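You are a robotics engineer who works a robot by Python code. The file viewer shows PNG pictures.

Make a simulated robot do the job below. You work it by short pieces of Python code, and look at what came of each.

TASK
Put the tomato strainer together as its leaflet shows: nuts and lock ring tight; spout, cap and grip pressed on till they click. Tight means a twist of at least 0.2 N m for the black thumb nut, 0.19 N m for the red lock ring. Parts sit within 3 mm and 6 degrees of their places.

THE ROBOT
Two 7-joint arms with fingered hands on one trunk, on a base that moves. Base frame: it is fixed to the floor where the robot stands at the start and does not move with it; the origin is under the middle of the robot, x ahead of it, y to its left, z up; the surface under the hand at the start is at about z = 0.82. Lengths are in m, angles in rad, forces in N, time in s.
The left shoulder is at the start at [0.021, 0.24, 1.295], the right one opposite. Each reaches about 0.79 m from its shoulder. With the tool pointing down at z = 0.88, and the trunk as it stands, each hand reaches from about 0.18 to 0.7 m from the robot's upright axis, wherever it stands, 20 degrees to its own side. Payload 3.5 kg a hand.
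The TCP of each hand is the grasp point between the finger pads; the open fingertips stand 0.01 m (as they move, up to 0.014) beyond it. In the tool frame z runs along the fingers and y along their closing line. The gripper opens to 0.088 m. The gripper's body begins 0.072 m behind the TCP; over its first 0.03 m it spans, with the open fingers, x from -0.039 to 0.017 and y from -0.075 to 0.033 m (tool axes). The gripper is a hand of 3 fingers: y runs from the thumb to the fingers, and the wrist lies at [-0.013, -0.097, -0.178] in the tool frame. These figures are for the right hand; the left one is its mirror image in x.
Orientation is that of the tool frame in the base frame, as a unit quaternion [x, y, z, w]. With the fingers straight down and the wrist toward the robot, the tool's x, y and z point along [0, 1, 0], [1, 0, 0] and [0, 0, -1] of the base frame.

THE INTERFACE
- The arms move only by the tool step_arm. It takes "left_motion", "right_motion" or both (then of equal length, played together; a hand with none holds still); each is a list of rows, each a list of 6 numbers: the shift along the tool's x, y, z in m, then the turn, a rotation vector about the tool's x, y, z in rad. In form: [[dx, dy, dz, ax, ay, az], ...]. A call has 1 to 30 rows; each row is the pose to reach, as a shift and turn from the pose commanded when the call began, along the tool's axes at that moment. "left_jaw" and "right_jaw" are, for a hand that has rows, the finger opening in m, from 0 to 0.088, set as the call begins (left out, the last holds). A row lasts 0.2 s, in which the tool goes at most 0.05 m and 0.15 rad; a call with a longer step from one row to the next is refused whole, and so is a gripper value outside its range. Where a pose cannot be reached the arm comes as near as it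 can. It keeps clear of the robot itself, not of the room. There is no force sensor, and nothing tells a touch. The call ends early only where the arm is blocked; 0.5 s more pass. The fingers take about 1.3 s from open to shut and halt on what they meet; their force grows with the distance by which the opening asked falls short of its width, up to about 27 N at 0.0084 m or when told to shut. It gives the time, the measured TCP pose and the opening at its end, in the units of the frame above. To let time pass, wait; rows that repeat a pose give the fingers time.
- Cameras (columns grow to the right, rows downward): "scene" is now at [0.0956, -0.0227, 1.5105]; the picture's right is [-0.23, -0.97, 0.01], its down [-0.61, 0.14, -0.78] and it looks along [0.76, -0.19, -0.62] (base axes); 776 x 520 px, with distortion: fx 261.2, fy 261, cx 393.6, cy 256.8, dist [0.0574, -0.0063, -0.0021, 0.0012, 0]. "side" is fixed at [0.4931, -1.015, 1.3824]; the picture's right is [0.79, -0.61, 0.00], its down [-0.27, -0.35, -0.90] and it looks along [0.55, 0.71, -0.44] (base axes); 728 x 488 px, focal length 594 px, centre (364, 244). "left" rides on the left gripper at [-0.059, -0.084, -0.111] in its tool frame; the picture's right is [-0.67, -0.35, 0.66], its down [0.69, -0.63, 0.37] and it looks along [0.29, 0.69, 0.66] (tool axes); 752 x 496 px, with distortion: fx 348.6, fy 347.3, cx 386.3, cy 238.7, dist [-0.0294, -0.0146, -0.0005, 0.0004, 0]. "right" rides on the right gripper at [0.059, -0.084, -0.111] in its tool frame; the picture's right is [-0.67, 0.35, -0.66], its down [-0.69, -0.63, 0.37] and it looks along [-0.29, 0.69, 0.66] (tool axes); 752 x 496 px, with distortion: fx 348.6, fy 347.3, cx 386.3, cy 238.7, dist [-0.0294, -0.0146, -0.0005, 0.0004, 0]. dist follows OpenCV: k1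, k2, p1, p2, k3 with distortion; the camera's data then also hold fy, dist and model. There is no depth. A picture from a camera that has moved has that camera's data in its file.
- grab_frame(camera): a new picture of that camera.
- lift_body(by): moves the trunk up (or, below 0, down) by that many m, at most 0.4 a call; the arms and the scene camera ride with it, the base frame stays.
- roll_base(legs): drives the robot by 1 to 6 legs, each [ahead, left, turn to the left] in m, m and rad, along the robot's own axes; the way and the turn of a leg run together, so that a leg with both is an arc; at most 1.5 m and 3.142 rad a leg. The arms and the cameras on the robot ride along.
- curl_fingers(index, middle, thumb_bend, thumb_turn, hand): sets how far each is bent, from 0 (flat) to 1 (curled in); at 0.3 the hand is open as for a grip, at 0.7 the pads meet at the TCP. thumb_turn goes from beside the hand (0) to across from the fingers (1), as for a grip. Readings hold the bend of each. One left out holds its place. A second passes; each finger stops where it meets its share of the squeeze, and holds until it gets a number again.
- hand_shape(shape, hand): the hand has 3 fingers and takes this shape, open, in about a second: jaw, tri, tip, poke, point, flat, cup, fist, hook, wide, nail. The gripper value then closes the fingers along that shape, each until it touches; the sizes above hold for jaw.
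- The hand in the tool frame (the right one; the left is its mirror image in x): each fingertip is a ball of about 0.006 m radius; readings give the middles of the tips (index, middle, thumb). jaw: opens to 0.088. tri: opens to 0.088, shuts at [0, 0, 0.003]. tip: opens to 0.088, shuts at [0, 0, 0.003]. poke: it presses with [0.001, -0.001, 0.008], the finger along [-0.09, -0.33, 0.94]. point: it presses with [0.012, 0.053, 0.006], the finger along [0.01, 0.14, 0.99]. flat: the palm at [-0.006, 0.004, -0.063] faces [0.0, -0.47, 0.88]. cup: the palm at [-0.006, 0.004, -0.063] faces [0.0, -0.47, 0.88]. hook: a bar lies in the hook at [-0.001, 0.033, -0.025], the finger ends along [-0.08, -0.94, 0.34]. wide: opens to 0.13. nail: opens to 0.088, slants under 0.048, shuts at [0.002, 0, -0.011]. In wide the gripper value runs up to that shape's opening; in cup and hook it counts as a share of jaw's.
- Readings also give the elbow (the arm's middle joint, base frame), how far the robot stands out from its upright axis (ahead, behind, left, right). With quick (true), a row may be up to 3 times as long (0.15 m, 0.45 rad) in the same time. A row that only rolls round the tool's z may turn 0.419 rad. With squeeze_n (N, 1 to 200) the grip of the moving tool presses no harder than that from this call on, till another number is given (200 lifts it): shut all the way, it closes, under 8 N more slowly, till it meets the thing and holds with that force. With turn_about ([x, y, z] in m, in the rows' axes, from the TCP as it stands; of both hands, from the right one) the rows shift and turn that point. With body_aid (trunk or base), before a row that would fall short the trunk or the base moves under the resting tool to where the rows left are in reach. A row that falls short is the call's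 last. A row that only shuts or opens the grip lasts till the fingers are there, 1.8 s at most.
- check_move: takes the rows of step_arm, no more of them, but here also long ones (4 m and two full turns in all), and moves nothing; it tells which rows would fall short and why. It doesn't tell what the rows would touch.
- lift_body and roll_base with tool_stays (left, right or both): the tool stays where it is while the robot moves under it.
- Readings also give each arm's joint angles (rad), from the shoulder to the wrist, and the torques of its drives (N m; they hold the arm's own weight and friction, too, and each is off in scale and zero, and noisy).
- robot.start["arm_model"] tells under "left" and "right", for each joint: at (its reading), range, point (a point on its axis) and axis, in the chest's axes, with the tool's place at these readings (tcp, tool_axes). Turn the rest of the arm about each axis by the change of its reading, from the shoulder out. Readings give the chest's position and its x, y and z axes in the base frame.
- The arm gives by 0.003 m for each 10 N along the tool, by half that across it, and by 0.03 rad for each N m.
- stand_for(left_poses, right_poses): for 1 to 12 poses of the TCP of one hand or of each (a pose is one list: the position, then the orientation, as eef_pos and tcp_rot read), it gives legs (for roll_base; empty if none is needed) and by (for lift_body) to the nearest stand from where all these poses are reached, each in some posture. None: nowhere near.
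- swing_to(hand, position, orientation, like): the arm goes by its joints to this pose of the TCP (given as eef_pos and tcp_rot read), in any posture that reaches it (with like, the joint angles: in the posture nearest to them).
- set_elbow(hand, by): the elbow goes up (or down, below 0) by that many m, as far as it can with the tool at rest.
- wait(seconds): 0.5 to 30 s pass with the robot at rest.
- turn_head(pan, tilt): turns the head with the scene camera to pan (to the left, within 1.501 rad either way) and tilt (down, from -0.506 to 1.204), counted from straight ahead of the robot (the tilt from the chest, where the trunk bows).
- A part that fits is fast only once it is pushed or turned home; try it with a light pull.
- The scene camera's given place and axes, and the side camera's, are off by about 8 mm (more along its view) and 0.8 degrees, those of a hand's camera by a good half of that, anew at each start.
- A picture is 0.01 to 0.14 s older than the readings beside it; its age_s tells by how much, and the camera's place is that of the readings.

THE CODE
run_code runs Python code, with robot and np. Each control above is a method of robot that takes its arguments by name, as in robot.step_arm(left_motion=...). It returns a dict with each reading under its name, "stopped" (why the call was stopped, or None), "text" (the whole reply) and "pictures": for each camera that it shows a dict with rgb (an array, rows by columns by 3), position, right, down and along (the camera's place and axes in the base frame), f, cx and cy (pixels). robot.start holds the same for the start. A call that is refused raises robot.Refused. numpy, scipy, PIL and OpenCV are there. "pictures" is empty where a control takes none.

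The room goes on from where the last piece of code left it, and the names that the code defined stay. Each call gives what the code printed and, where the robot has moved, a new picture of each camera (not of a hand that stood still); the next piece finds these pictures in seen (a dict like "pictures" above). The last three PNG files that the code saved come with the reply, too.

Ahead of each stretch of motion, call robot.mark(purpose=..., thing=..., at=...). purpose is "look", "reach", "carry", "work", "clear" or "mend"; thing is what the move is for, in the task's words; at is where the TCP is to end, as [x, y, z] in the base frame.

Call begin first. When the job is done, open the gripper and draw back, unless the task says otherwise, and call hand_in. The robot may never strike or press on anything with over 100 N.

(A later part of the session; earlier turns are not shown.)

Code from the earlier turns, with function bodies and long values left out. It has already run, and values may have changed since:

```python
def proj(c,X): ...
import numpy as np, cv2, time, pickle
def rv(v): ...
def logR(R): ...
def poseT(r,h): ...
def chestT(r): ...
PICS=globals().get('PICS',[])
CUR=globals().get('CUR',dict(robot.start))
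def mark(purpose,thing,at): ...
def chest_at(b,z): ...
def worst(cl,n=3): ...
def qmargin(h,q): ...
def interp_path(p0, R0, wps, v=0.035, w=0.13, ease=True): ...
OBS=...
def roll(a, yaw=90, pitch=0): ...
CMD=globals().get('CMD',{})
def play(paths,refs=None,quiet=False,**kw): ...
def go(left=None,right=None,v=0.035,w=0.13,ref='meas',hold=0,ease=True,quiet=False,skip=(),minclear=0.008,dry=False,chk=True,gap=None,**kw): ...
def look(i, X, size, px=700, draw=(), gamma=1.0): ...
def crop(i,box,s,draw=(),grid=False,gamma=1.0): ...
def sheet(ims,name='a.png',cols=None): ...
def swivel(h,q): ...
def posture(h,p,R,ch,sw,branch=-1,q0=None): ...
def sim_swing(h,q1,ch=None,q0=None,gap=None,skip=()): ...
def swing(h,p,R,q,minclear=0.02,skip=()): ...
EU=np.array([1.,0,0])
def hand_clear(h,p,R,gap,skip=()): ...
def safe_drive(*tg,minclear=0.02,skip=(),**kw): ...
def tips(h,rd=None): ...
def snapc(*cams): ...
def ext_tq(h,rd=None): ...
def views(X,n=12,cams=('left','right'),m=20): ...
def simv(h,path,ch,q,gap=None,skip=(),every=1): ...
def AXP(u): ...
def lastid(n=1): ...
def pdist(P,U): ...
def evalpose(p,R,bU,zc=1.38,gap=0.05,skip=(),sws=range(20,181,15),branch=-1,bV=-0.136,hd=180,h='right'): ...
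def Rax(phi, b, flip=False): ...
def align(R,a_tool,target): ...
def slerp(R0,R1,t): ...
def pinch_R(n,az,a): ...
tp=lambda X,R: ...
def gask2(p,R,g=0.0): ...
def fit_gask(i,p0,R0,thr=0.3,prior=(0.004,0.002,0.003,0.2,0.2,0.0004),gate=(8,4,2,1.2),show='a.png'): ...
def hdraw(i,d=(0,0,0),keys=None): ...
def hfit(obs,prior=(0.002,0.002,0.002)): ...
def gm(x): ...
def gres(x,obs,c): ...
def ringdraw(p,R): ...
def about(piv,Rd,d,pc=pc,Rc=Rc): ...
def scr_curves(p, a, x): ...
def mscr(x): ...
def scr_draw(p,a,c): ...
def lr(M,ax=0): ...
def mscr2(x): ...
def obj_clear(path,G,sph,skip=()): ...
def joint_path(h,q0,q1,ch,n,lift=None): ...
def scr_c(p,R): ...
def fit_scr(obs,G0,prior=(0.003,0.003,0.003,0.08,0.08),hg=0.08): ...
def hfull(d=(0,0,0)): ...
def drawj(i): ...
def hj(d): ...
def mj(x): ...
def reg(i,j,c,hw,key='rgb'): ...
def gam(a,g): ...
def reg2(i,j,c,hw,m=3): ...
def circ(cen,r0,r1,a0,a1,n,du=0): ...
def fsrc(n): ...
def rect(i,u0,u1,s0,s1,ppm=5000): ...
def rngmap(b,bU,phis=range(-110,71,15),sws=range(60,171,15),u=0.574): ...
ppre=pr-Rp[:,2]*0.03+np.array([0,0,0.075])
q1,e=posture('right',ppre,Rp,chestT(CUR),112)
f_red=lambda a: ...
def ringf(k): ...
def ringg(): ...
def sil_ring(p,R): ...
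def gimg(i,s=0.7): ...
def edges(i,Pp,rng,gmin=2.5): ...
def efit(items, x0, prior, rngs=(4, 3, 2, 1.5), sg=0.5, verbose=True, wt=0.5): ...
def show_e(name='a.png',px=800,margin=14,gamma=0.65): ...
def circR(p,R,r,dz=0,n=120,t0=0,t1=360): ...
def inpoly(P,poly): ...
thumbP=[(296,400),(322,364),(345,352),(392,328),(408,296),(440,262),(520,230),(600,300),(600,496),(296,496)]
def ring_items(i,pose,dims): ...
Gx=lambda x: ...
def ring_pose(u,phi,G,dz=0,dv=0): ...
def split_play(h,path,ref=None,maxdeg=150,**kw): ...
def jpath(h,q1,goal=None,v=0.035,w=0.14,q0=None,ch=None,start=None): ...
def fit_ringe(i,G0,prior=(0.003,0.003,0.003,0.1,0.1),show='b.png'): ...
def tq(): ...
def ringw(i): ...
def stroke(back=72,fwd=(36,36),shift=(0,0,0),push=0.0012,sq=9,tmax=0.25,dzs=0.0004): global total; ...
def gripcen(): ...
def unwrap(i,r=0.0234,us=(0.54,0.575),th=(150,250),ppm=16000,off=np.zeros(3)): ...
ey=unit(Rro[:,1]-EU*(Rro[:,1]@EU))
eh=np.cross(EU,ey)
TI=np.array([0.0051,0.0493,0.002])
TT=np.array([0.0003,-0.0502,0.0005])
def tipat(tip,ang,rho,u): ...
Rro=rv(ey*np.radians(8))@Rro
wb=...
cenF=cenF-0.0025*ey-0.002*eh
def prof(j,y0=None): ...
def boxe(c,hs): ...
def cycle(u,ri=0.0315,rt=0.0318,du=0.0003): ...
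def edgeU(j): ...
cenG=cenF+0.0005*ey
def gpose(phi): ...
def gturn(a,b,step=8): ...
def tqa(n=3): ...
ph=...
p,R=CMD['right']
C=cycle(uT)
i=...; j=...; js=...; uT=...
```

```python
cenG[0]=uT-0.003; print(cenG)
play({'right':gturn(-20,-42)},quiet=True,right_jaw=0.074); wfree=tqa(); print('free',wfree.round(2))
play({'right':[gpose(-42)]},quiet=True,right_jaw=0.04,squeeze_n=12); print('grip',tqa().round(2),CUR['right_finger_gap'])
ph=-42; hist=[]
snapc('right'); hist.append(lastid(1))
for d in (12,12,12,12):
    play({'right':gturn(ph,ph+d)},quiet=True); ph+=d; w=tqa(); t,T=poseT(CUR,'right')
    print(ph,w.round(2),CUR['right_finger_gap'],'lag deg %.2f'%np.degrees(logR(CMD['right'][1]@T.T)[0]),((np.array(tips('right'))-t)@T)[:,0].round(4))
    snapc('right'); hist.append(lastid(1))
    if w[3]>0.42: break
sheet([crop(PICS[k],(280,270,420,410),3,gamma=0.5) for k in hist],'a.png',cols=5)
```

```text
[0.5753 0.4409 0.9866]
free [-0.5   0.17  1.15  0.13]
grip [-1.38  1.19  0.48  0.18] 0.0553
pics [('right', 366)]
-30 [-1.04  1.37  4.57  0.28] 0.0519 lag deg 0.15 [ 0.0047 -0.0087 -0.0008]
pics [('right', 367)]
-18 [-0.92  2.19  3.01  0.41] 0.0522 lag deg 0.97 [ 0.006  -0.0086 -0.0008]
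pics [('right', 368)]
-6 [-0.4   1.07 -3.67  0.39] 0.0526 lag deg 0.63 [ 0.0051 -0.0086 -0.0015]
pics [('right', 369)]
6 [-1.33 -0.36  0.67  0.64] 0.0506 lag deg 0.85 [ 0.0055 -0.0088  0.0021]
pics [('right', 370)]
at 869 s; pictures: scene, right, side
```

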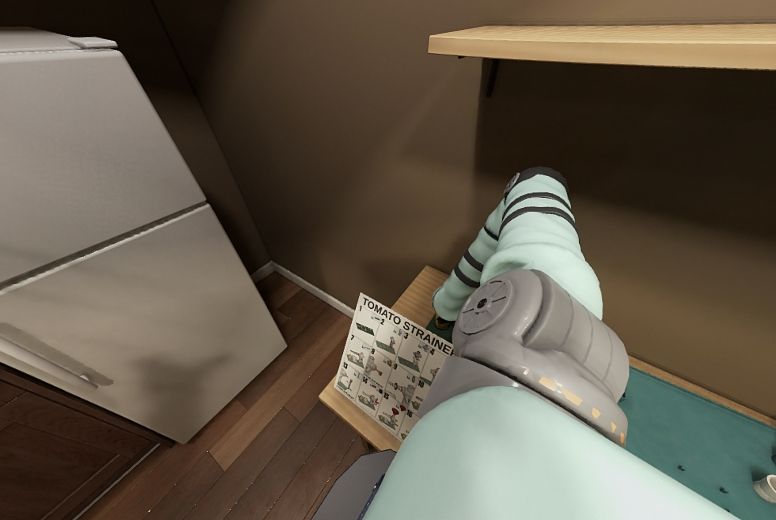

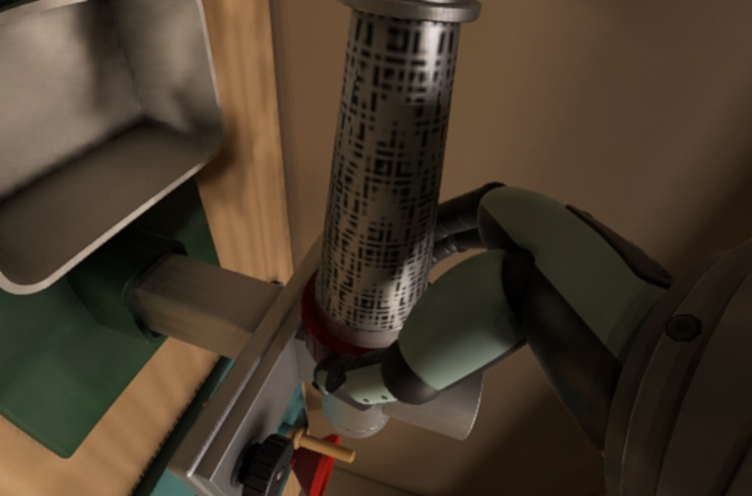

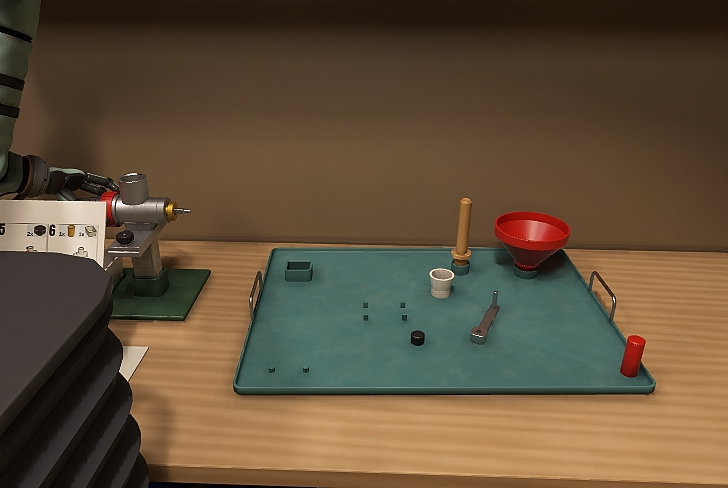

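```python
mark('clear','red lock ring',[0.50,0.44,1.11])
wl=tqa(); Tl=poseT(CUR,'right')[1]
play({'right':[gpose(5),gpose(3),gpose(3)]},quiet=True,right_jaw=0.078)
print('loaded',wl.round(2),'open',tqa().round(2),'lag now %.2f'%np.degrees(logR(CMD['right'][1]@poseT(CUR,'right')[1].T)[0]))
snapc('right','side'); i,j=lastid(2); print(edgeU(j))
sheet([crop(PICS[k],(280,270,420,410),3.2,gamma=0.5) for k in hist+[i]]+[look(j,AXP(0.57),0.09,448,gamma=0.6),look(j,AXP(0.68),0.09,448,gamma=0.6)],'c.png',cols=4)
```

```text
loaded [-1.33 -0.36  0.67  0.64] open [-1.01 -0.85  1.97  0.09] lag now -0.04
pics [('right', 371), ('side', 372)]
[204 205 211 211  50  29  27  27  34  17  61  70  77  44  71  82  83]
at 870 s; pictures: scene, right, side, c.png
```

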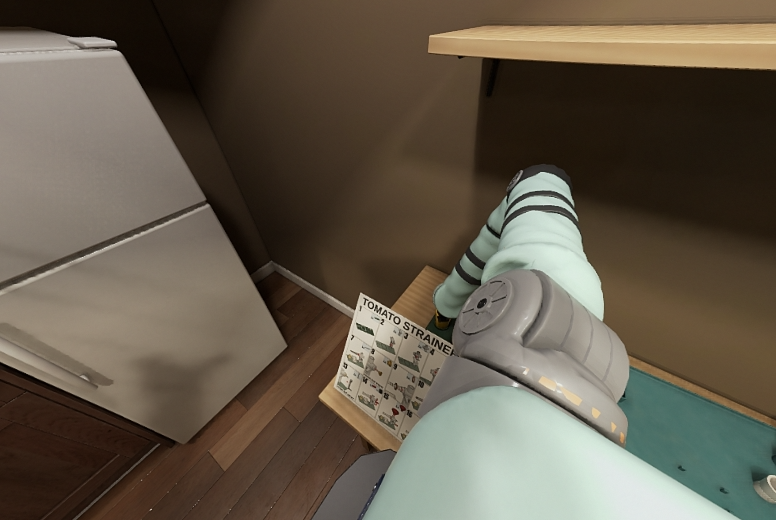

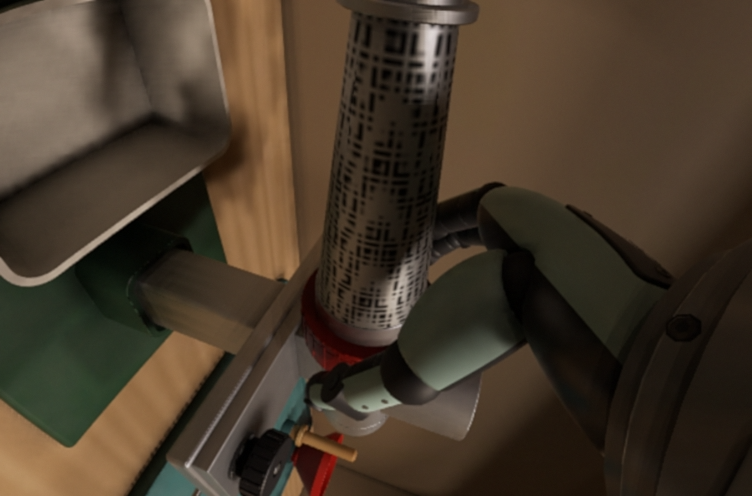

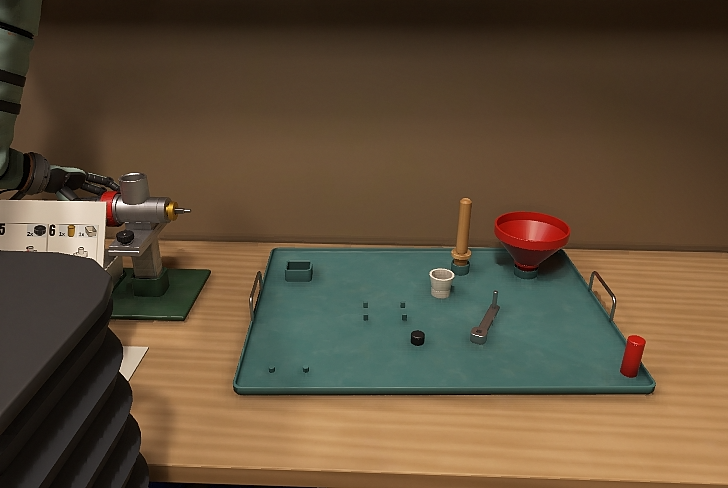

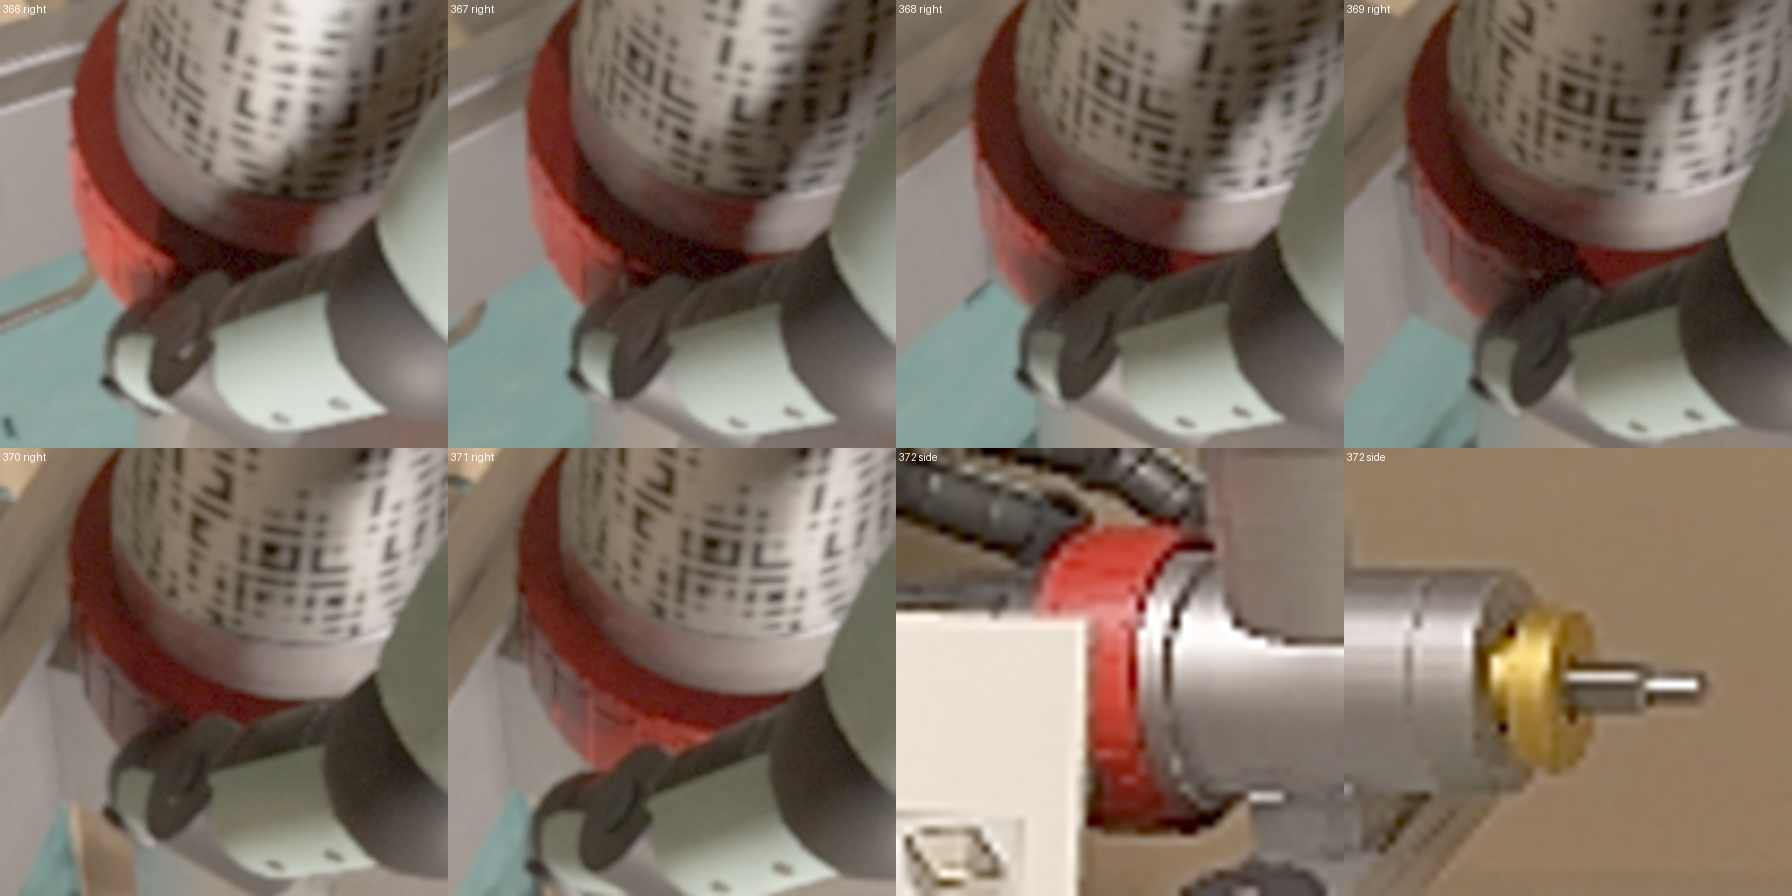

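```python
OBS['ring']=('c',AXP(0.565),AXP(0.5845),0.031)
sp=np.array([1.1368,0.4667,0.846])
vs=views(sp,n=11,cams=('right','left'))
sheet([look(i,sp,0.075,450,gamma=0.75) for i in vs+[319]],'a.png',cols=4)
```

```text
[(2085, 274, 'r', 37, 111), (1285, 203, 'r', 43, 16), (1200, 267, 'r', 24, 153), (1189, 220, 'r', 24, 37), (1111, 110, 'r', 89, 29), (1099, 219, 'r', 33, 37), (977, 102, 'r', 77, -156), (922, 215, 'r', 30, 92), (897, 21, 'r', 58, 57), (884, 271, 'r', 76, 83), (843, 318, 'r', 70, 36)]
at 870 s; pictures: a.png
```

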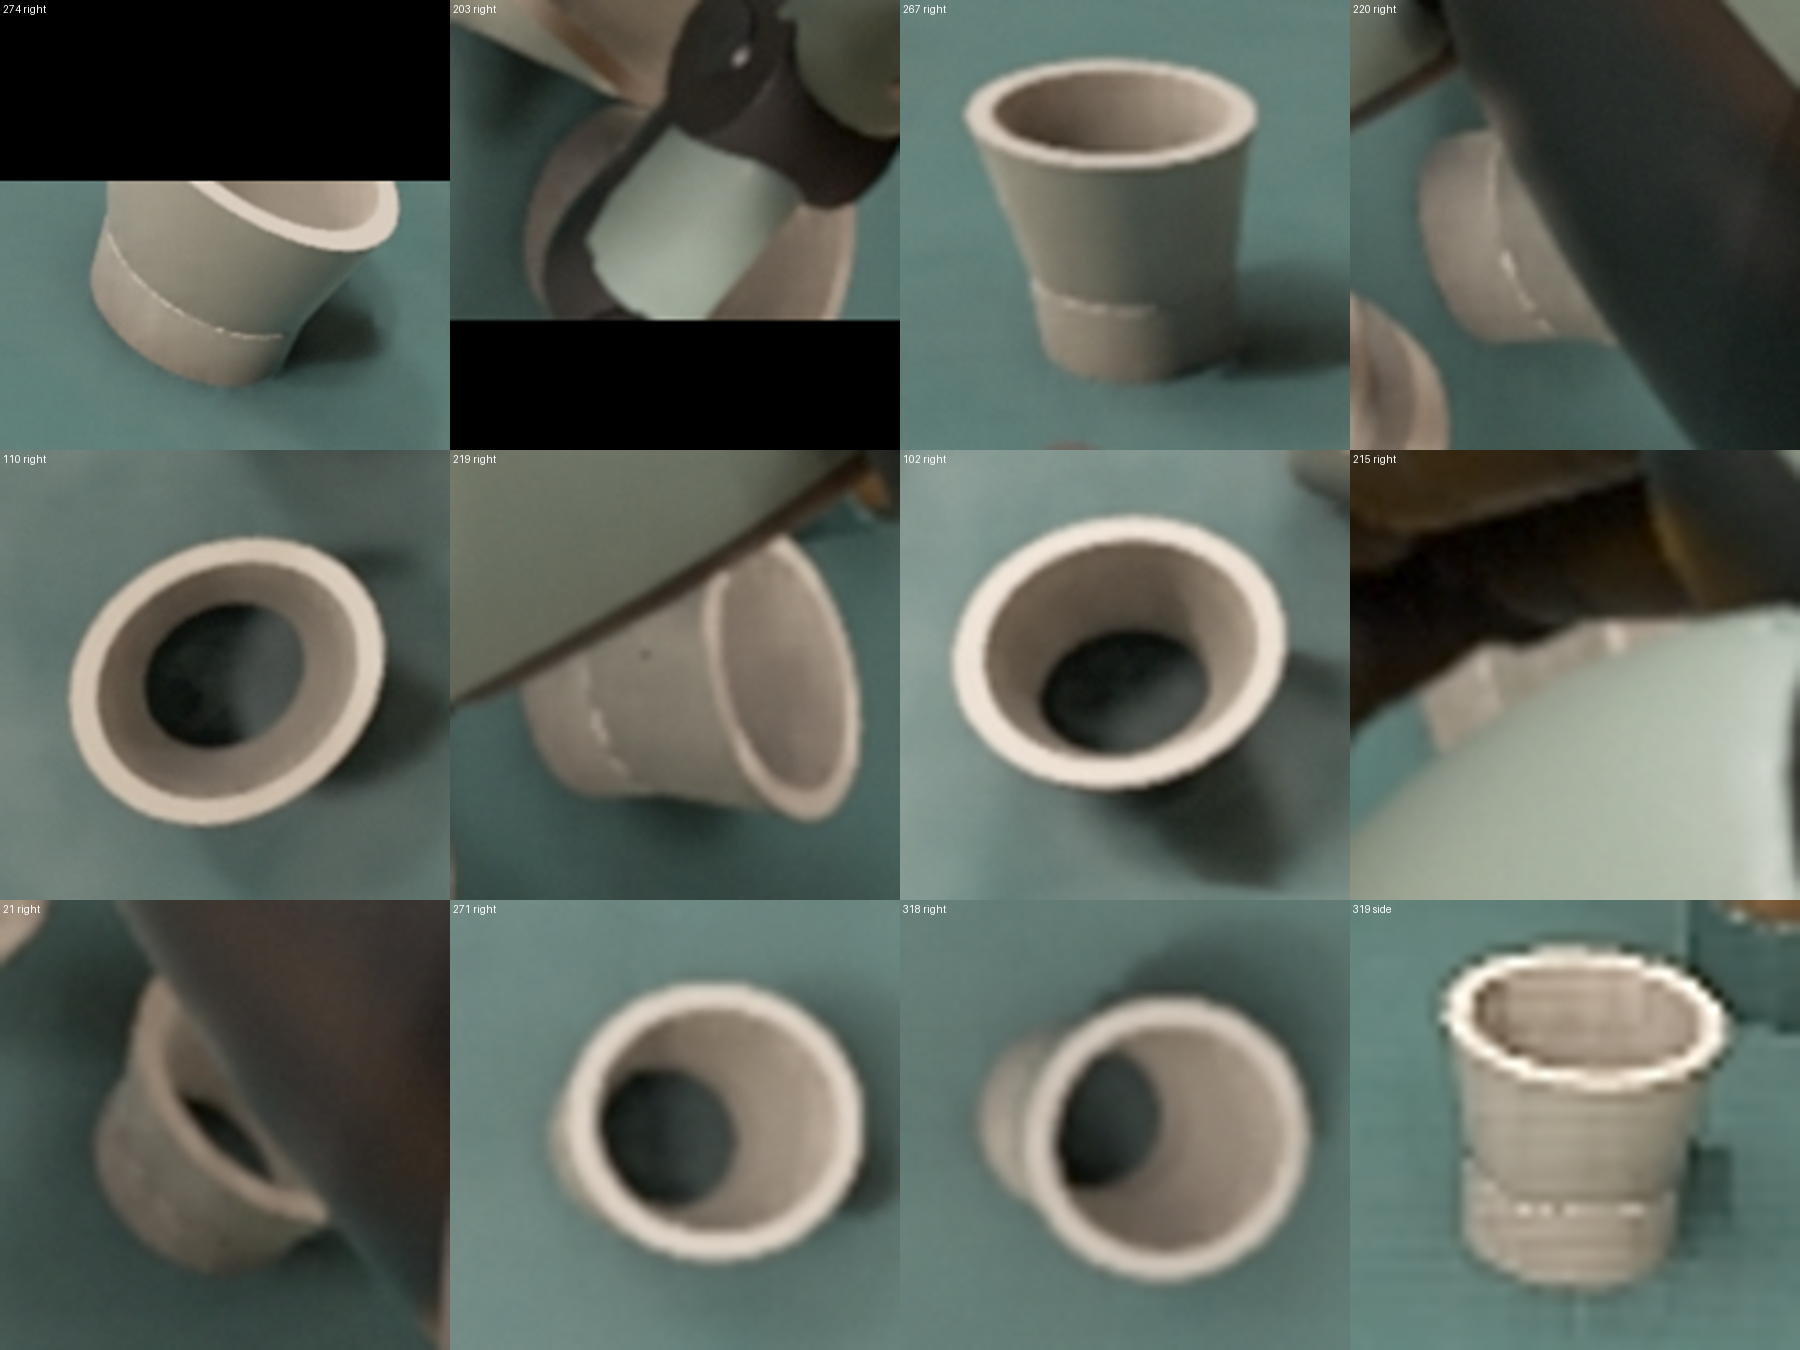

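```python
OBS['spout']=('c',np.array([1.1368,0.4667,0.82]),np.array([1.1368,0.4667,0.8663]),0.0215)
ps=np.array([1.1368,0.4667,0.857])
for yaw in (0,30,60,90,120,150,180):
    for bU in (1.15,1.28,1.38):
        Rr=roll(-22,yaw); ch=chest_at(np.array([bU,-0.136,180]),1.382)
        b=evalpose(ps,Rr,bU,gap=0.06,skip=('spout','tray','table'),sws=range(60,166,20))
        if b[3] is not None and b[0]>0.15: print(yaw,bU,'score %.2f'%b[0],b[1],b[2],b[3].round(2),worst(hand_clear('right',ps,Rr,0.06,skip=('spout','tray','table')),1))
print('place')
for phi in (-60,-40,-20,0):
    for bU in (0.5,0.56,0.62):
        b=evalpose(AXP(0.425),Rax(phi,68),bU,gap=0.05,skip=('scrD',),sws=range(100,166,15))
        if b[3] is not None: print(phi,bU,'score %.2f'%b[0],b[1],b[2],b[3].round(2))
```

```text
0 1.15 score 0.76 159 j7 [ 0.17  1.36 -1.52  1.46  1.5  -1.18 -2.24] pin/finger 45
0 1.28 score 0.68 120 j7 [ 0.17  1.13 -1.03  1.18  1.58 -1.67 -2.33] pin/finger 45
0 1.38 score 0.26 141 str [ 0.65  0.93 -1.67  0.71  1.99 -1.51 -2.56] pin/finger 45
30 1.15 score 0.73 159 j7 [-0.13  1.36 -1.24  1.63  0.92 -1.28 -2.28] pusherB/finger 38
30 1.28 score 0.62 159 j3 [ 0.61  1.24 -1.94  1.45  1.28 -1.17 -2.33] pusherB/finger 38
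30 1.38 score 0.43 159 j3 [ 0.83  1.04 -2.13  1.15  1.62 -1.12 -2.56] pusherB/finger 38
60 1.15 score 0.48 60 j2 [-0.65  0.08  0.66  1.65  0.03 -0.95  1.95] pusherB/finger 30
60 1.28 score 0.56 159 j7 [ 0.32  1.33 -1.68  1.58  0.68 -1.19 -2.44] pusherB/finger 30
60 1.38 score 0.47 159 j7 [ 0.73  1.17 -2.05  1.38  0.95 -1.06 -2.54] pusherB/finger 30
90 1.15 score 0.44 60 j2 [-0.64  0.04  0.87  1.56  0.7  -0.62  0.71] pusher/finger 22
90 1.28 score 0.60 60 j1 [-0.55  0.31  0.47  1.55  0.21 -0.75  1.56] pusher/finger 22
90 1.38 score 0.79 60 j1 [-0.36  0.52  0.21  1.41  0.15 -0.91  1.95] pusher/finger 22
120 1.15 score 0.54 60 j1 [-0.61  0.17  0.98  1.34  1.51 -0.89 -0.26] pusher/finger 26
120 1.28 score 0.57 60 hopperA [-0.53  0.34  0.64  1.39  1.11 -0.66  0.24] pusher/finger 26
120 1.38 score 0.55 99 hopperA [-0.41  0.93 -0.2   1.29  0.29 -0.32  1.73] pusher/finger 26
150 1.15 score 0.47 159 hopperA [-0.68  1.16 -0.66  1.02 -2.27 -0.81 -1.77] hopperA/wrist 22
150 1.28 score 0.47 159 hopperA [-0.26  1.31 -1.07  1.11 -1.96 -0.63 -1.92] hopperA/wrist 22
150 1.38 score 0.46 159 hopperA [ 0.17  1.28 -1.48  1.01 -1.83 -0.57 -1.86] hopperA/wrist 22
180 1.28 score 0.19 99 pusher [-0.29  0.93 -0.07  0.64  2.66 -1.21 -1.1 ] pusher/wrist -15
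place
-60 0.5 score 0.75 129 j5 [ 0.2   1.43 -1.06  1.28  2.12 -1.89  1.11]
-60 0.56 score 0.62 129 str [ 0.48  1.32 -1.31  1.07  2.22 -1.94  1.08]
-60 0.62 score 0.29 129 str [ 0.67  1.13 -1.44  0.74  2.3  -2.03  1.  ]
-40 0.5 score 0.88 129 bracketL [ 0.21  1.46 -1.1   1.46  1.93 -1.94  1.55]
-40 0.56 score 0.82 129 str [ 0.51  1.36 -1.36  1.27  2.03 -1.96  1.51]
-40 0.62 score 0.55 129 str [ 0.7   1.2  -1.5   1.    2.12 -2.01  1.43]
-20 0.5 score 0.61 144 leaflet [ 0.63  1.45 -1.71  1.55  1.87 -1.87  1.97]
-20 0.56 score 0.60 129 leaflet [ 0.55  1.33 -1.43  1.37  1.94 -2.12  1.97]
-20 0.62 score 0.58 129 leaflet [ 0.72  1.18 -1.56  1.12  2.01 -2.13  1.87]
0 0.5 score 0.33 129 leaflet [ 0.32  1.34 -1.29  1.55  1.91 -2.42  2.56]
0 0.56 score 0.32 129 leaflet [ 0.56  1.25 -1.49  1.37  1.98 -2.39  2.47]
0 0.62 score 0.29 129 leaflet [ 0.72  1.1  -1.6   1.12  2.02 -2.37  2.34]
at 870 s; pictures: none, as the robot has not moved
```

```python
for b in (75,85):
  for phi in (-60,-45,-30):
    for bU in (0.44,0.5,0.55):
        r_=evalpose(AXP(0.42),Rax(phi,b),bU,gap=0.05,skip=('scrD',),sws=range(100,166,15))
        if r_[3] is not None: print(b,phi,bU,'score %.2f'%r_[0],r_[1],r_[2],r_[3].round(2))
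for yaw in (75,90,105):
  for bU in (1.22,1.32,1.4):
    ch=chest_at(np.array([bU,-0.136,180]),1.382); s=''
    for sw in (80,100,120,140):
        q,e=posture('right',ps,roll(-10,yaw),ch,sw); m=qmargin('right',q); s+=' | %d j%d %.2f j6 %.2f j7 %.2f'%(swivel('right',q),m.argmin()+1,m.min(),q[5],q[6])
    print(yaw,bU,s,worst(hand_clear('right',ps,roll(-10,yaw),0.06,skip=('spout','tray','table')),1))
```

```text
75 -60 0.44 score 0.82 129 bracketL [-0.07  1.45 -0.83  1.43  1.97 -1.92  1.12]
75 -60 0.5 score 0.78 129 j5 [ 0.28  1.4  -1.15  1.28  2.08 -1.95  1.11]
75 -60 0.55 score 0.65 129 str [ 0.5   1.3  -1.33  1.1   2.16 -1.98  1.07]
75 -45 0.44 score 0.81 129 bracketL [-0.07  1.45 -0.86  1.53  1.85 -1.99  1.46]
75 -45 0.5 score 0.86 129 j6 [ 0.29  1.41 -1.18  1.39  1.96 -2.    1.44]
75 -45 0.55 score 0.78 129 str [ 0.51  1.32 -1.37  1.23  2.04 -2.02  1.4 ]
75 -30 0.44 score 0.67 129 leaflet [-0.03  1.43 -0.93  1.6   1.8  -2.13  1.82]
75 -30 0.5 score 0.66 144 leaflet [ 0.64  1.4  -1.72  1.46  1.95 -1.88  1.71]
75 -30 0.55 score 0.65 129 leaflet [ 0.54  1.3  -1.42  1.29  1.98 -2.13  1.74]
85 -60 0.44 score 0.85 129 bracketL [-0.    1.42 -0.93  1.47  1.9  -2.01  1.15]
85 -60 0.5 score 0.84 129 j6 [ 0.33  1.36 -1.22  1.31  2.01 -2.02  1.12]
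85 -60 0.55 score 0.68 129 str [ 0.53  1.26 -1.39  1.13  2.09 -2.05  1.07]
85 -45 0.44 score 0.69 129 leaflet [ 0.03  1.4  -0.98  1.52  1.84 -2.12  1.49]
85 -45 0.5 score 0.68 129 leaflet [ 0.35  1.34 -1.27  1.37  1.94 -2.12  1.45]
85 -45 0.55 score 0.67 129 leaflet [ 0.54  1.25 -1.42  1.2   2.02 -2.13  1.39]
85 -30 0.44 score 0.53 144 leaflet [ 0.39  1.41 -1.52  1.55  1.86 -2.04  1.78]
85 -30 0.5 score 0.52 129 leaflet [ 0.37  1.3  -1.31  1.39  1.94 -2.28  1.8 ]
85 -30 0.55 score 0.51 129 leaflet [ 0.55  1.21 -1.46  1.21  2.   -2.28  1.73]
75 1.22  | 81 j1 0.50 j6 -1.20 j7 2.20 | 99 j1 0.47 j6 -1.21 j7 2.51 | 120 j7 0.19 j6 -1.19 j7 2.82 | 132 j7 0.02 j6 -1.16 j7 2.98 pusherB/finger 27
75 1.32  | 81 j7 0.54 j6 -1.37 j7 2.46 | 99 j7 0.29 j6 -1.33 j7 2.71 | 120 j7 0.05 j6 -1.25 j7 2.95 | 150 j7 0.02 j6 -1.07 j7 -2.98 pusherB/finger 27
75 1.4  | 81 j7 0.45 j6 -1.40 j7 2.55 | 99 j7 0.25 j6 -1.33 j7 2.75 | 120 j7 0.06 j6 -1.22 j7 2.94 | 126 j7 0.02 j6 -1.19 j7 2.98 pusherB/finger 27
90 1.22  | 81 j1 0.45 j6 -0.93 j7 1.79 | 99 j1 0.41 j6 -0.94 j7 2.17 | 120 j1 0.44 j6 -0.95 j7 2.54 | 141 j7 0.10 j6 -0.96 j7 2.90 pusher/finger 26
90 1.32  | 81 j1 0.68 j6 -1.12 j7 2.11 | 99 j7 0.59 j6 -1.10 j7 2.42 | 120 j7 0.29 j6 -1.06 j7 2.71 | 138 j7 0.02 j6 -1.01 j7 2.98 pusher/finger 26
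90 1.4  | 81 j7 0.76 j6 -1.18 j7 2.24 | 99 j7 0.51 j6 -1.13 j7 2.49 | 120 j7 0.27 j6 -1.06 j7 2.74 | 141 j7 0.02 j6 -0.96 j7 2.98 pusher/finger 26
105 1.22  | 81 j1 0.43 j6 -0.70 j7 1.29 | 99 j1 0.37 j6 -0.66 j7 1.76 | 120 j1 0.38 j6 -0.67 j7 2.25 | 141 j7 0.28 j6 -0.73 j7 2.72 pusher/finger 30
105 1.32  | 81 j1 0.63 j6 -0.86 j7 1.71 | 99 j1 0.64 j6 -0.84 j7 2.08 | 120 j7 0.55 j6 -0.82 j7 2.45 | 141 j7 0.17 j6 -0.82 j7 2.83 pusher/finger 30
105 1.4  | 81 j1 0.87 j6 -0.93 j7 1.89 | 99 j7 0.81 j6 -0.89 j7 2.19 | 120 j7 0.50 j6 -0.85 j7 2.51 | 141 j7 0.17 j6 -0.80 j7 2.83 pusher/finger 30
at 870 s; pictures: none, as the robot has not moved
```

```python
p,R=CMD['right']
Rs=roll(-12,105)
pup=np.array([0.45,0.45,1.085]); Rup=Rax(-10,25)
wps=[(p+[-0.018,0,0.03],R),(p+[-0.05,0.002,0.07],slerp(R,Rup,0.4) if True else R),(pup,Rup)]
path=interp_path(p,R,wps)
q=simv('right',path,chestT(CUR),np.array(CUR['right_joint angles']),gap=0.07,skip=('ring',),every=1)
ch2=chest_at(np.array([1.3,-0.136,180]),1.382); c1,C1_=chestT(CUR); c2,C2_=ch2
p2=c2+C2_@(C1_.T@(pup-c1)); R2=C2_@C1_.T@Rup; print(p2)
for sw in (None,125):
    q_=q if sw is None else posture('right',p2,R2,ch2,sw,q0=q)[0]
    simv('right',interp_path(p2,R2,[(ps+[0,-0.01,0.1],Rs),(ps,Rs)]),ch2,q_,gap=0.06,skip=('spout',),every=2)
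```

```text
0 [0.566 0.441 1.002] e 0.000 [ 0.63  1.59 -1.81  1.96  1.57 -1.89  2.71] m j7 0.29 sw 150 scrA/finger 8 hTube/finger 9
1 [0.547 0.441 1.03 ] e 0.000 [ 0.69  1.69 -1.78  2.03  1.59 -1.89  2.66] m j7 0.34 sw 144 scrB/finger 22 scrA/finger 23
2 [0.527 0.443 1.055] e 0.000 [ 0.72  1.83 -1.72  2.1   1.57 -1.78  2.55] m j4 0.41 sw 141 shelf/upper 38 scrB/finger 41
3 [0.497 0.446 1.068] e 0.000 [ 0.77  1.89 -1.67  2.1   1.58 -1.66  2.44] m j4 0.42 sw 138 shelf/upper 23 scrC/finger 54
4 [0.466 0.449 1.079] e 0.000 [ 0.81  1.94 -1.63  2.07  1.6  -1.55  2.34] m j4 0.44 sw 135 shelf/upper 13 scrD/finger 66
5 [0.45  0.45  1.085] e 0.000 [ 0.83  1.96 -1.61  2.05  1.61 -1.49  2.28] m j4 0.46 sw 135 shelf/upper 10 scrD/finger 71
[1.1412 0.4385 1.0929]
0 [1.141 0.44  1.08 ] e 0.000 [ 0.8   1.96 -1.64  2.07  1.5  -1.38  2.31] m j4 0.45 sw 138 shelf/upper 12 pusher/finger 113
2 [1.139 0.447 1.026] e 0.000 [ 0.67  1.92 -1.75  2.07  0.95 -1.01  2.58] m j7 0.42 sw 147 shelf/upper 22 pusher/finger 73
4 [1.137 0.455 0.973] e 0.000 [-0.24  1.75 -0.98  1.96  0.38 -0.91  2.98] m j7 0.02 sw 153 pusher/finger 49 shelf/upper 67
6 [1.137 0.462 0.908] e 0.000 [-0.34  1.49 -0.86  1.74  0.17 -0.87  2.97] m j7 0.04 sw 147 pusher/finger 33 pusherB/finger 56
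8 [1.137 0.467 0.857] e 0.000 [-0.25  1.33 -0.94  1.52  0.08 -0.8   2.94] m j7 0.06 sw 144 tray/finger 19 table/finger 26
0 [1.141 0.44  1.08 ] e 0.000 [ 1.72  1.98 -2.55  2.04  1.45 -1.43  2.3 ] m j3 0.02 sw 135 shelf/upper 18 pusher/finger 113
2 [1.139 0.447 1.026] e 0.000 [ 1.44  1.9  -2.55  2.04  0.9  -1.    2.59] m j3 0.02 sw 150 shelf/upper 20 pusher/finger 73
4 [1.137 0.455 0.973] e 0.000 [-0.24  1.75 -0.98  1.96  0.38 -0.91  2.98] m j7 0.02 sw 153 pusher/finger 49 shelf/upper 67
6 [1.137 0.462 0.908] e 0.000 [-0.34  1.49 -0.86  1.74  0.17 -0.87  2.97] m j7 0.04 sw 147 pusher/finger 33 pusherB/finger 56
8 [1.137 0.467 0.857] e 0.000 [-0.25  1.33 -0.94  1.52  0.08 -0.8   2.94] m j7 0.06 sw 144 tray/finger 19 table/finger 26
at 870 s; pictures: none, as the robot has not moved
```

```python
pup=np.array([0.41,0.445,1.085]); Rup=Rax(-10,45)
wps=[(p+[-0.018,0,0.03],R),(p+[-0.06,0.002,0.068],slerp(R,Rup,0.4)),(pup,Rup)]
go(right=wps,ref='cmd',skip=('ring','scrA','hTube','gasket','hCollar'),right_jaw=0.062)
snapc('right')
mark('reach','white spout',ps)
safe_drive([1.315,-0.136,180],minclear=0.015)
ppre=ps+[0,-0.012,0.075]
q1,e=posture('right',ppre,Rs,chestT(CUR),105); print(q1.round(2),e,qmargin('right',q1).min())
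simv('right',interp_path(ppre,Rs,[(ps,Rs)]),chestT(CUR),q1,gap=0.062,skip=('spout',),every=2)
print(sim_swing('right',q1))
```

```text
right n 7 err 0.0000 margin j7 0.29 | q [ 0.93  1.66 -1.6   1.78  1.95 -2.01  2.29] elb [0.508 0.404 1.423] | scrB/finger 7 scrC/finger 20 hNeck/finger 26 scrD/finger 28
Traceback (most recent call last):
  File "code424", line 3, in <module>
    go(right=wps,ref='cmd',skip=('ring','scrA','hTube','gasket','hCollar'),right_jaw=0.062)
    ~~^^^^^^^^^^^^^^^^^^^^^^^^^^^^^^^^^^^^^^^^^^^^^^^^^^^^^^^^^^^^^^^^^^^^^^^^^^^^^^^^^^^^^
Unsafe: right scrB/finger 7 scrC/finger 20 hNeck/finger 26
at 870 s; pictures: none, as the robot has not moved
```

```python
go(right=wps,ref='cmd',skip=('ring','scrA','hTube','gasket','hCollar'))
snapc('right')
mark('reach','white spout',ps)
safe_drive([1.315,-0.136,180],minclear=0.015)
ppre=ps+[0,-0.012,0.075]
q1,e=posture('right',ppre,Rs,chestT(CUR),105); print(q1.round(2),e,qmargin('right',q1).min())
simv('right',interp_path(ppre,Rs,[(ps,Rs)]),chestT(CUR),q1,gap=0.062,skip=('spout',),every=2)
print(sim_swing('right',q1))
snapc('right')
```

```text
right n 7 err 0.0000 margin j7 0.29 | q [ 0.93  1.66 -1.6   1.78  1.95 -2.01  2.29] elb [0.508 0.404 1.423] | scrB/finger 12 scrC/finger 22 scrD/finger 28 hNeck/finger 30
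right t 871.8 [0.4065 0.447  1.0868] dp [-3.5  2.   1.8] dr [-7. -5. -3.] gap 0.0789 elb [0.509 0.406 1.424] q [ 0.92  1.66 -1.58  1.77  1.96 -2.03  2.28] chz 1.382
pics [('right', 373)]
drive left wallR/upper 473 fridge/finger 481 table/thumb 618
drive right hNeck/finger 36 shelf/upper 53 ring/finger 66
base margin -0.007
base [  1.3081  -0.1335 180.2611]
[-0.74  1.04  0.    1.82  0.39 -0.94  2.18] 3.9509582472034715e-16 0.4088102417645414
0 [1.137 0.457 0.92 ] e 0.000 [-0.71  1.02 -0.03  1.77  0.36 -0.92  2.17] m j1 0.44 sw 105 pusher/finger 36 pusherB/finger 65
2 [1.137 0.465 0.87 ] e 0.000 [-0.59  0.94 -0.12  1.57  0.24 -0.8   2.14] m j1 0.56 sw 102 pusher/finger 30 tray/finger 31
3 [1.137 0.467 0.857] e 0.000 [-0.56  0.92 -0.14  1.51  0.21 -0.76  2.13] m j1 0.59 sw 102 tray/finger 19 table/finger 26
swing right pusher/finger 36 spout/finger 38 tray/finger 62 shelf/upper 63 mid [1.057  0.3652 0.9328]
0.03557531165015195
pics [('right', 374)]
at 876 s; pictures: scene, right, left, side
```

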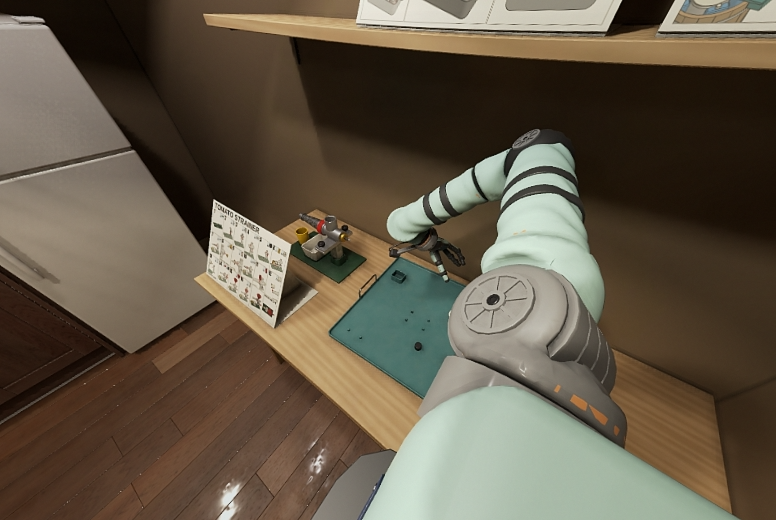

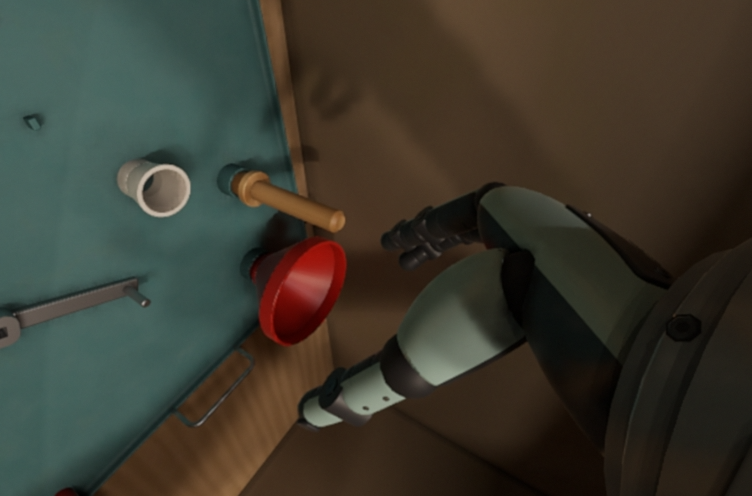

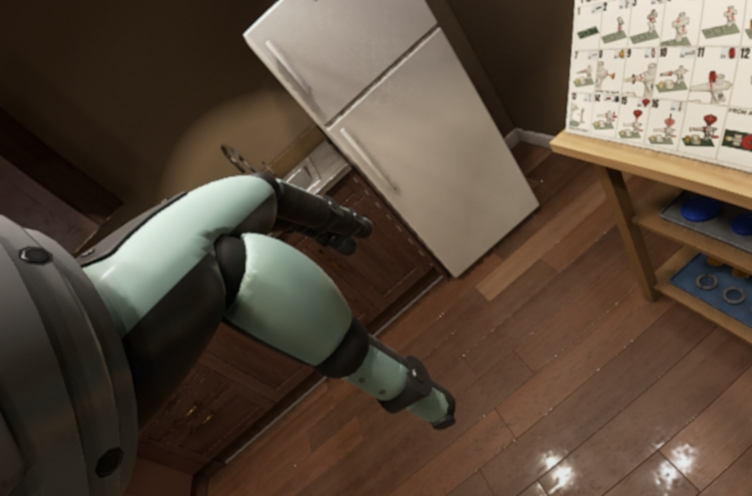

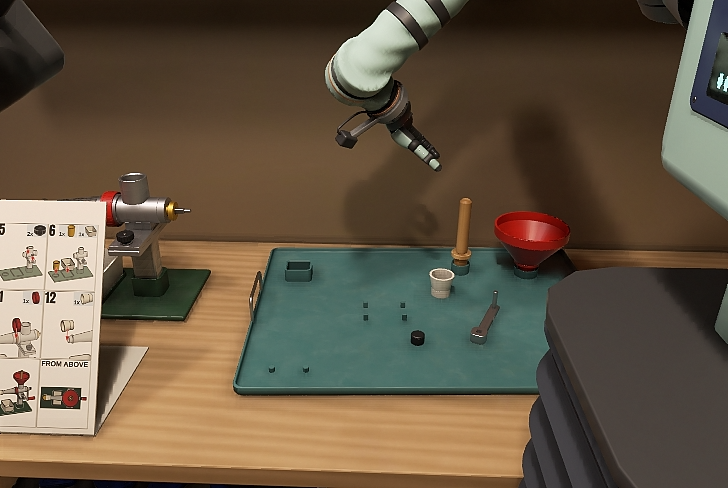

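```python
ppre=ps+[-0.005,-0.015,0.085]
q1,e=posture('right',ppre,Rs,chestT(CUR),108)
swing('right',ppre,Rs,q1,minclear=0.02)
snapc('right'); i=lastid(1)
I3=np.eye(3)
def spout_items(i,pose,dims,mask=None):
    nt=mask or (lambda Pp,X:~inpoly(Pp,thumbP))
    return [(i,lambda x:circR(*pose(x),dims(x)[0]),nt),(i,lambda x:circR(*pose(x),dims(x)[1]),nt)]
st=np.array([1.1368,0.4667,0.8663])
its=[]
for k,j in enumerate((i,374,318,271)):
    its+=spout_items(j,(lambda x,k=k:(st+np.r_[x[3+2*k:5+2*k],x[2]],I3)),lambda x:np.array([0.0215,0.0178])+x[:2],mask=lambda Pp,X:np.ones(len(Pp),bool))
x=efit(its,np.zeros(11),[0.002,0.002,0.001]+[0.005]*8,rngs=(2,2,1.5,1.5)); show_e('a.png',450)
```

```text
swing right pusher/finger 41 spout/finger 46 shelf/upper 63 tray/finger 72 mid [1.0644 0.3742 0.9392]
right t 879.2 [1.1318 0.4513 0.9463] dp [-0.  -0.4  4.3] dr [1. 2. 2.] gap 0.0789 elb [1.446 0.355 1.283] q [-0.76  1.07  0.03  1.87  0.43 -0.99  2.19] chz 1.383
pics [('right', 375)]
efit [ 0.0007  0.0003  0.     -0.0009  0.0003 -0.0017  0.0001 -0.0002  0.0005  0.0013  0.0006] sd [0.08 0.07 0.85 0.1  0.45 0.49 0.37 0.28 0.22 0.1  0.25] n 933 med 0.15
at 879 s; pictures: scene, right, side, a.png
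```

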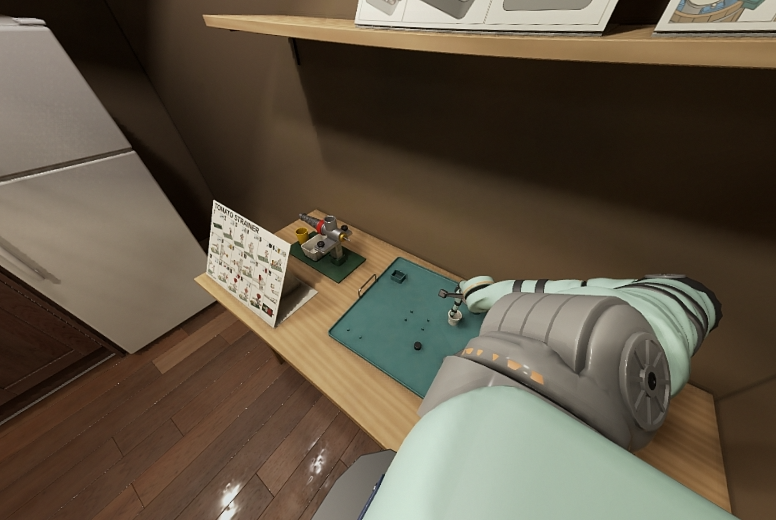

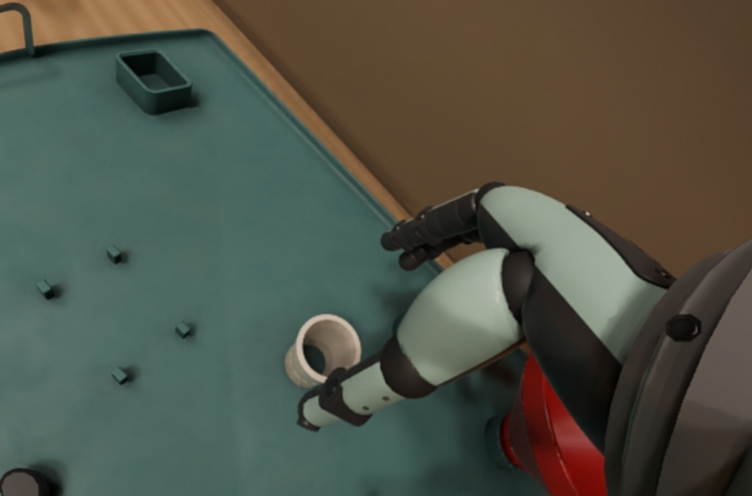

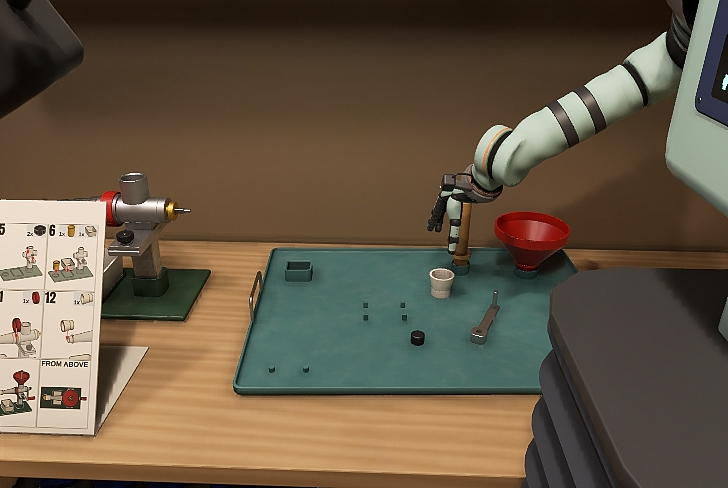

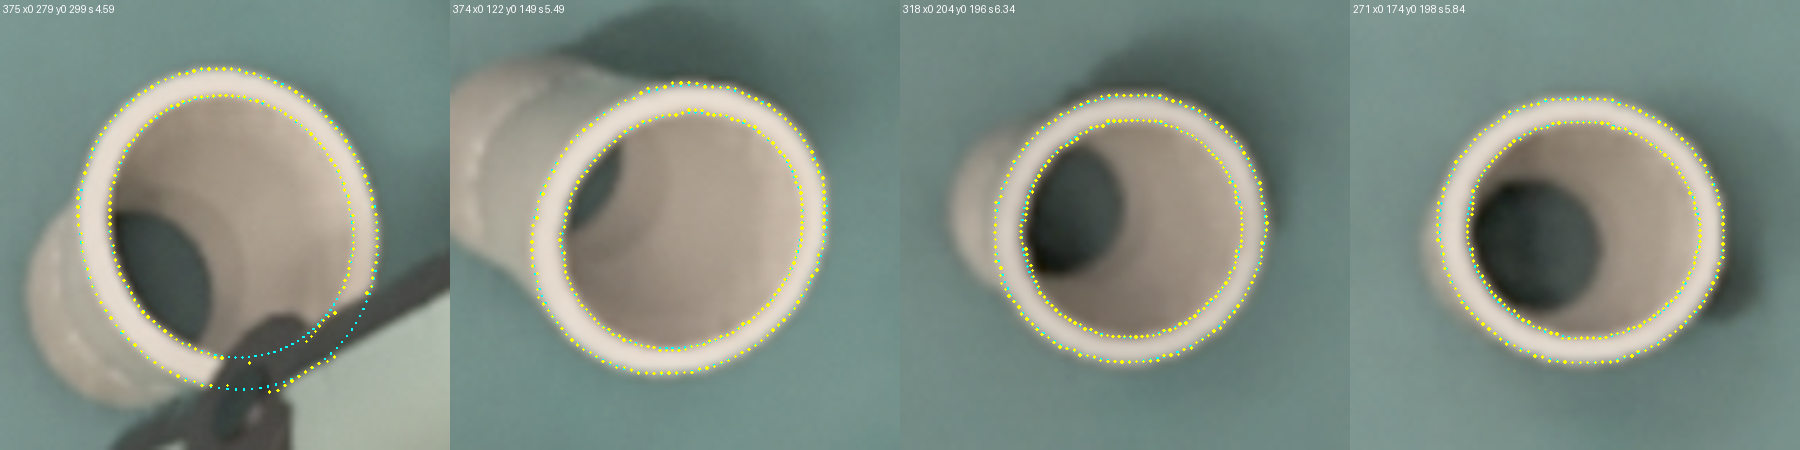

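```python
st=np.array([1.1359,0.467,0.8663]); dS=np.array([0.0222,0.0181])
its=[]
for k,j in enumerate((375,374,318,271)):
    o=np.r_[x[3+2*k:5+2*k],0]+np.array([1.1368,0.4667,0.8262]); cam=PICS[j]['position']; top=proj(PICS[j],circR(o+[0,0,0.04],I3,0.017)); topo=proj(PICS[j],circR(o+[0,0,0.04],I3,0.0235))
    its+=[(j,lambda y,o=o:circR(o,I3,y[0]),lambda Pp,X,top=top:inpoly(Pp,top)&~inpoly(Pp,thumbP)),(j,lambda y,o=o:circR(o,I3,y[1]),lambda Pp,X,topo=topo,o=o,cam=cam:~inpoly(Pp,topo)&(((cam-X)*(X-o)).sum(1)>0)&~inpoly(Pp,thumbP))]
y=efit(its,[0.0133,0.0173],[0.002,0.002],rngs=(2,1.5)); 
pg=st+[0,0,-0.0095]; pg=pg-(Rs@np.array([-0.001,0,0.0025]))*[1,1,0]
go(right=[(pg+[0,-0.002,0.035],Rs),(pg,Rs)],ref='meas',v=0.025,skip=('spout','tray','table'),right_jaw=0.064)
snapc('right'); i=lastid(1)
x2=efit(spout_items(i,lambda x:(st+x,I3),lambda x:dS),np.zeros(3),[0.004,0.004,0.002],rngs=(6,4,2,1.5)); show_e('a.png',700,margin=40)
t_=np.array(tips('right',PICS[i]['rd'])); print('mid of tips - top',((t_[0]+t_[1])/4+t_[2]/2-(st+x2)).round(4))
```

```text
efit [0.0129 0.0168] sd [0.09 0.08] n 306 med 0.21
right n 5 err 0.0000 margin j1 0.43 | q [-0.55  0.92 -0.14  1.5   0.22 -0.76  2.12] elb [1.415 0.332 1.22 ] | pusher/finger 29 pusherB/finger 30 pin/thumb 64 hopperA/finger 73
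right t 880.6 [1.1371 0.4648 0.8594] dp [ 1.6 -2.1  2.6] dr [1. 2. 2.] gap 0.065 elb [1.418 0.332 1.223] q [-0.57  0.92 -0.13  1.53  0.22 -0.77  2.13] chz 1.383
pics [('right', 376)]
efit [ 0.0009 -0.0005 -0.0004] sd [0.09 0.34 0.44] n 149 med 0.25
mid of tips - top [ 0.0007 -0.0022 -0.0102]
at 881 s; pictures: scene, right, side, a.png
```

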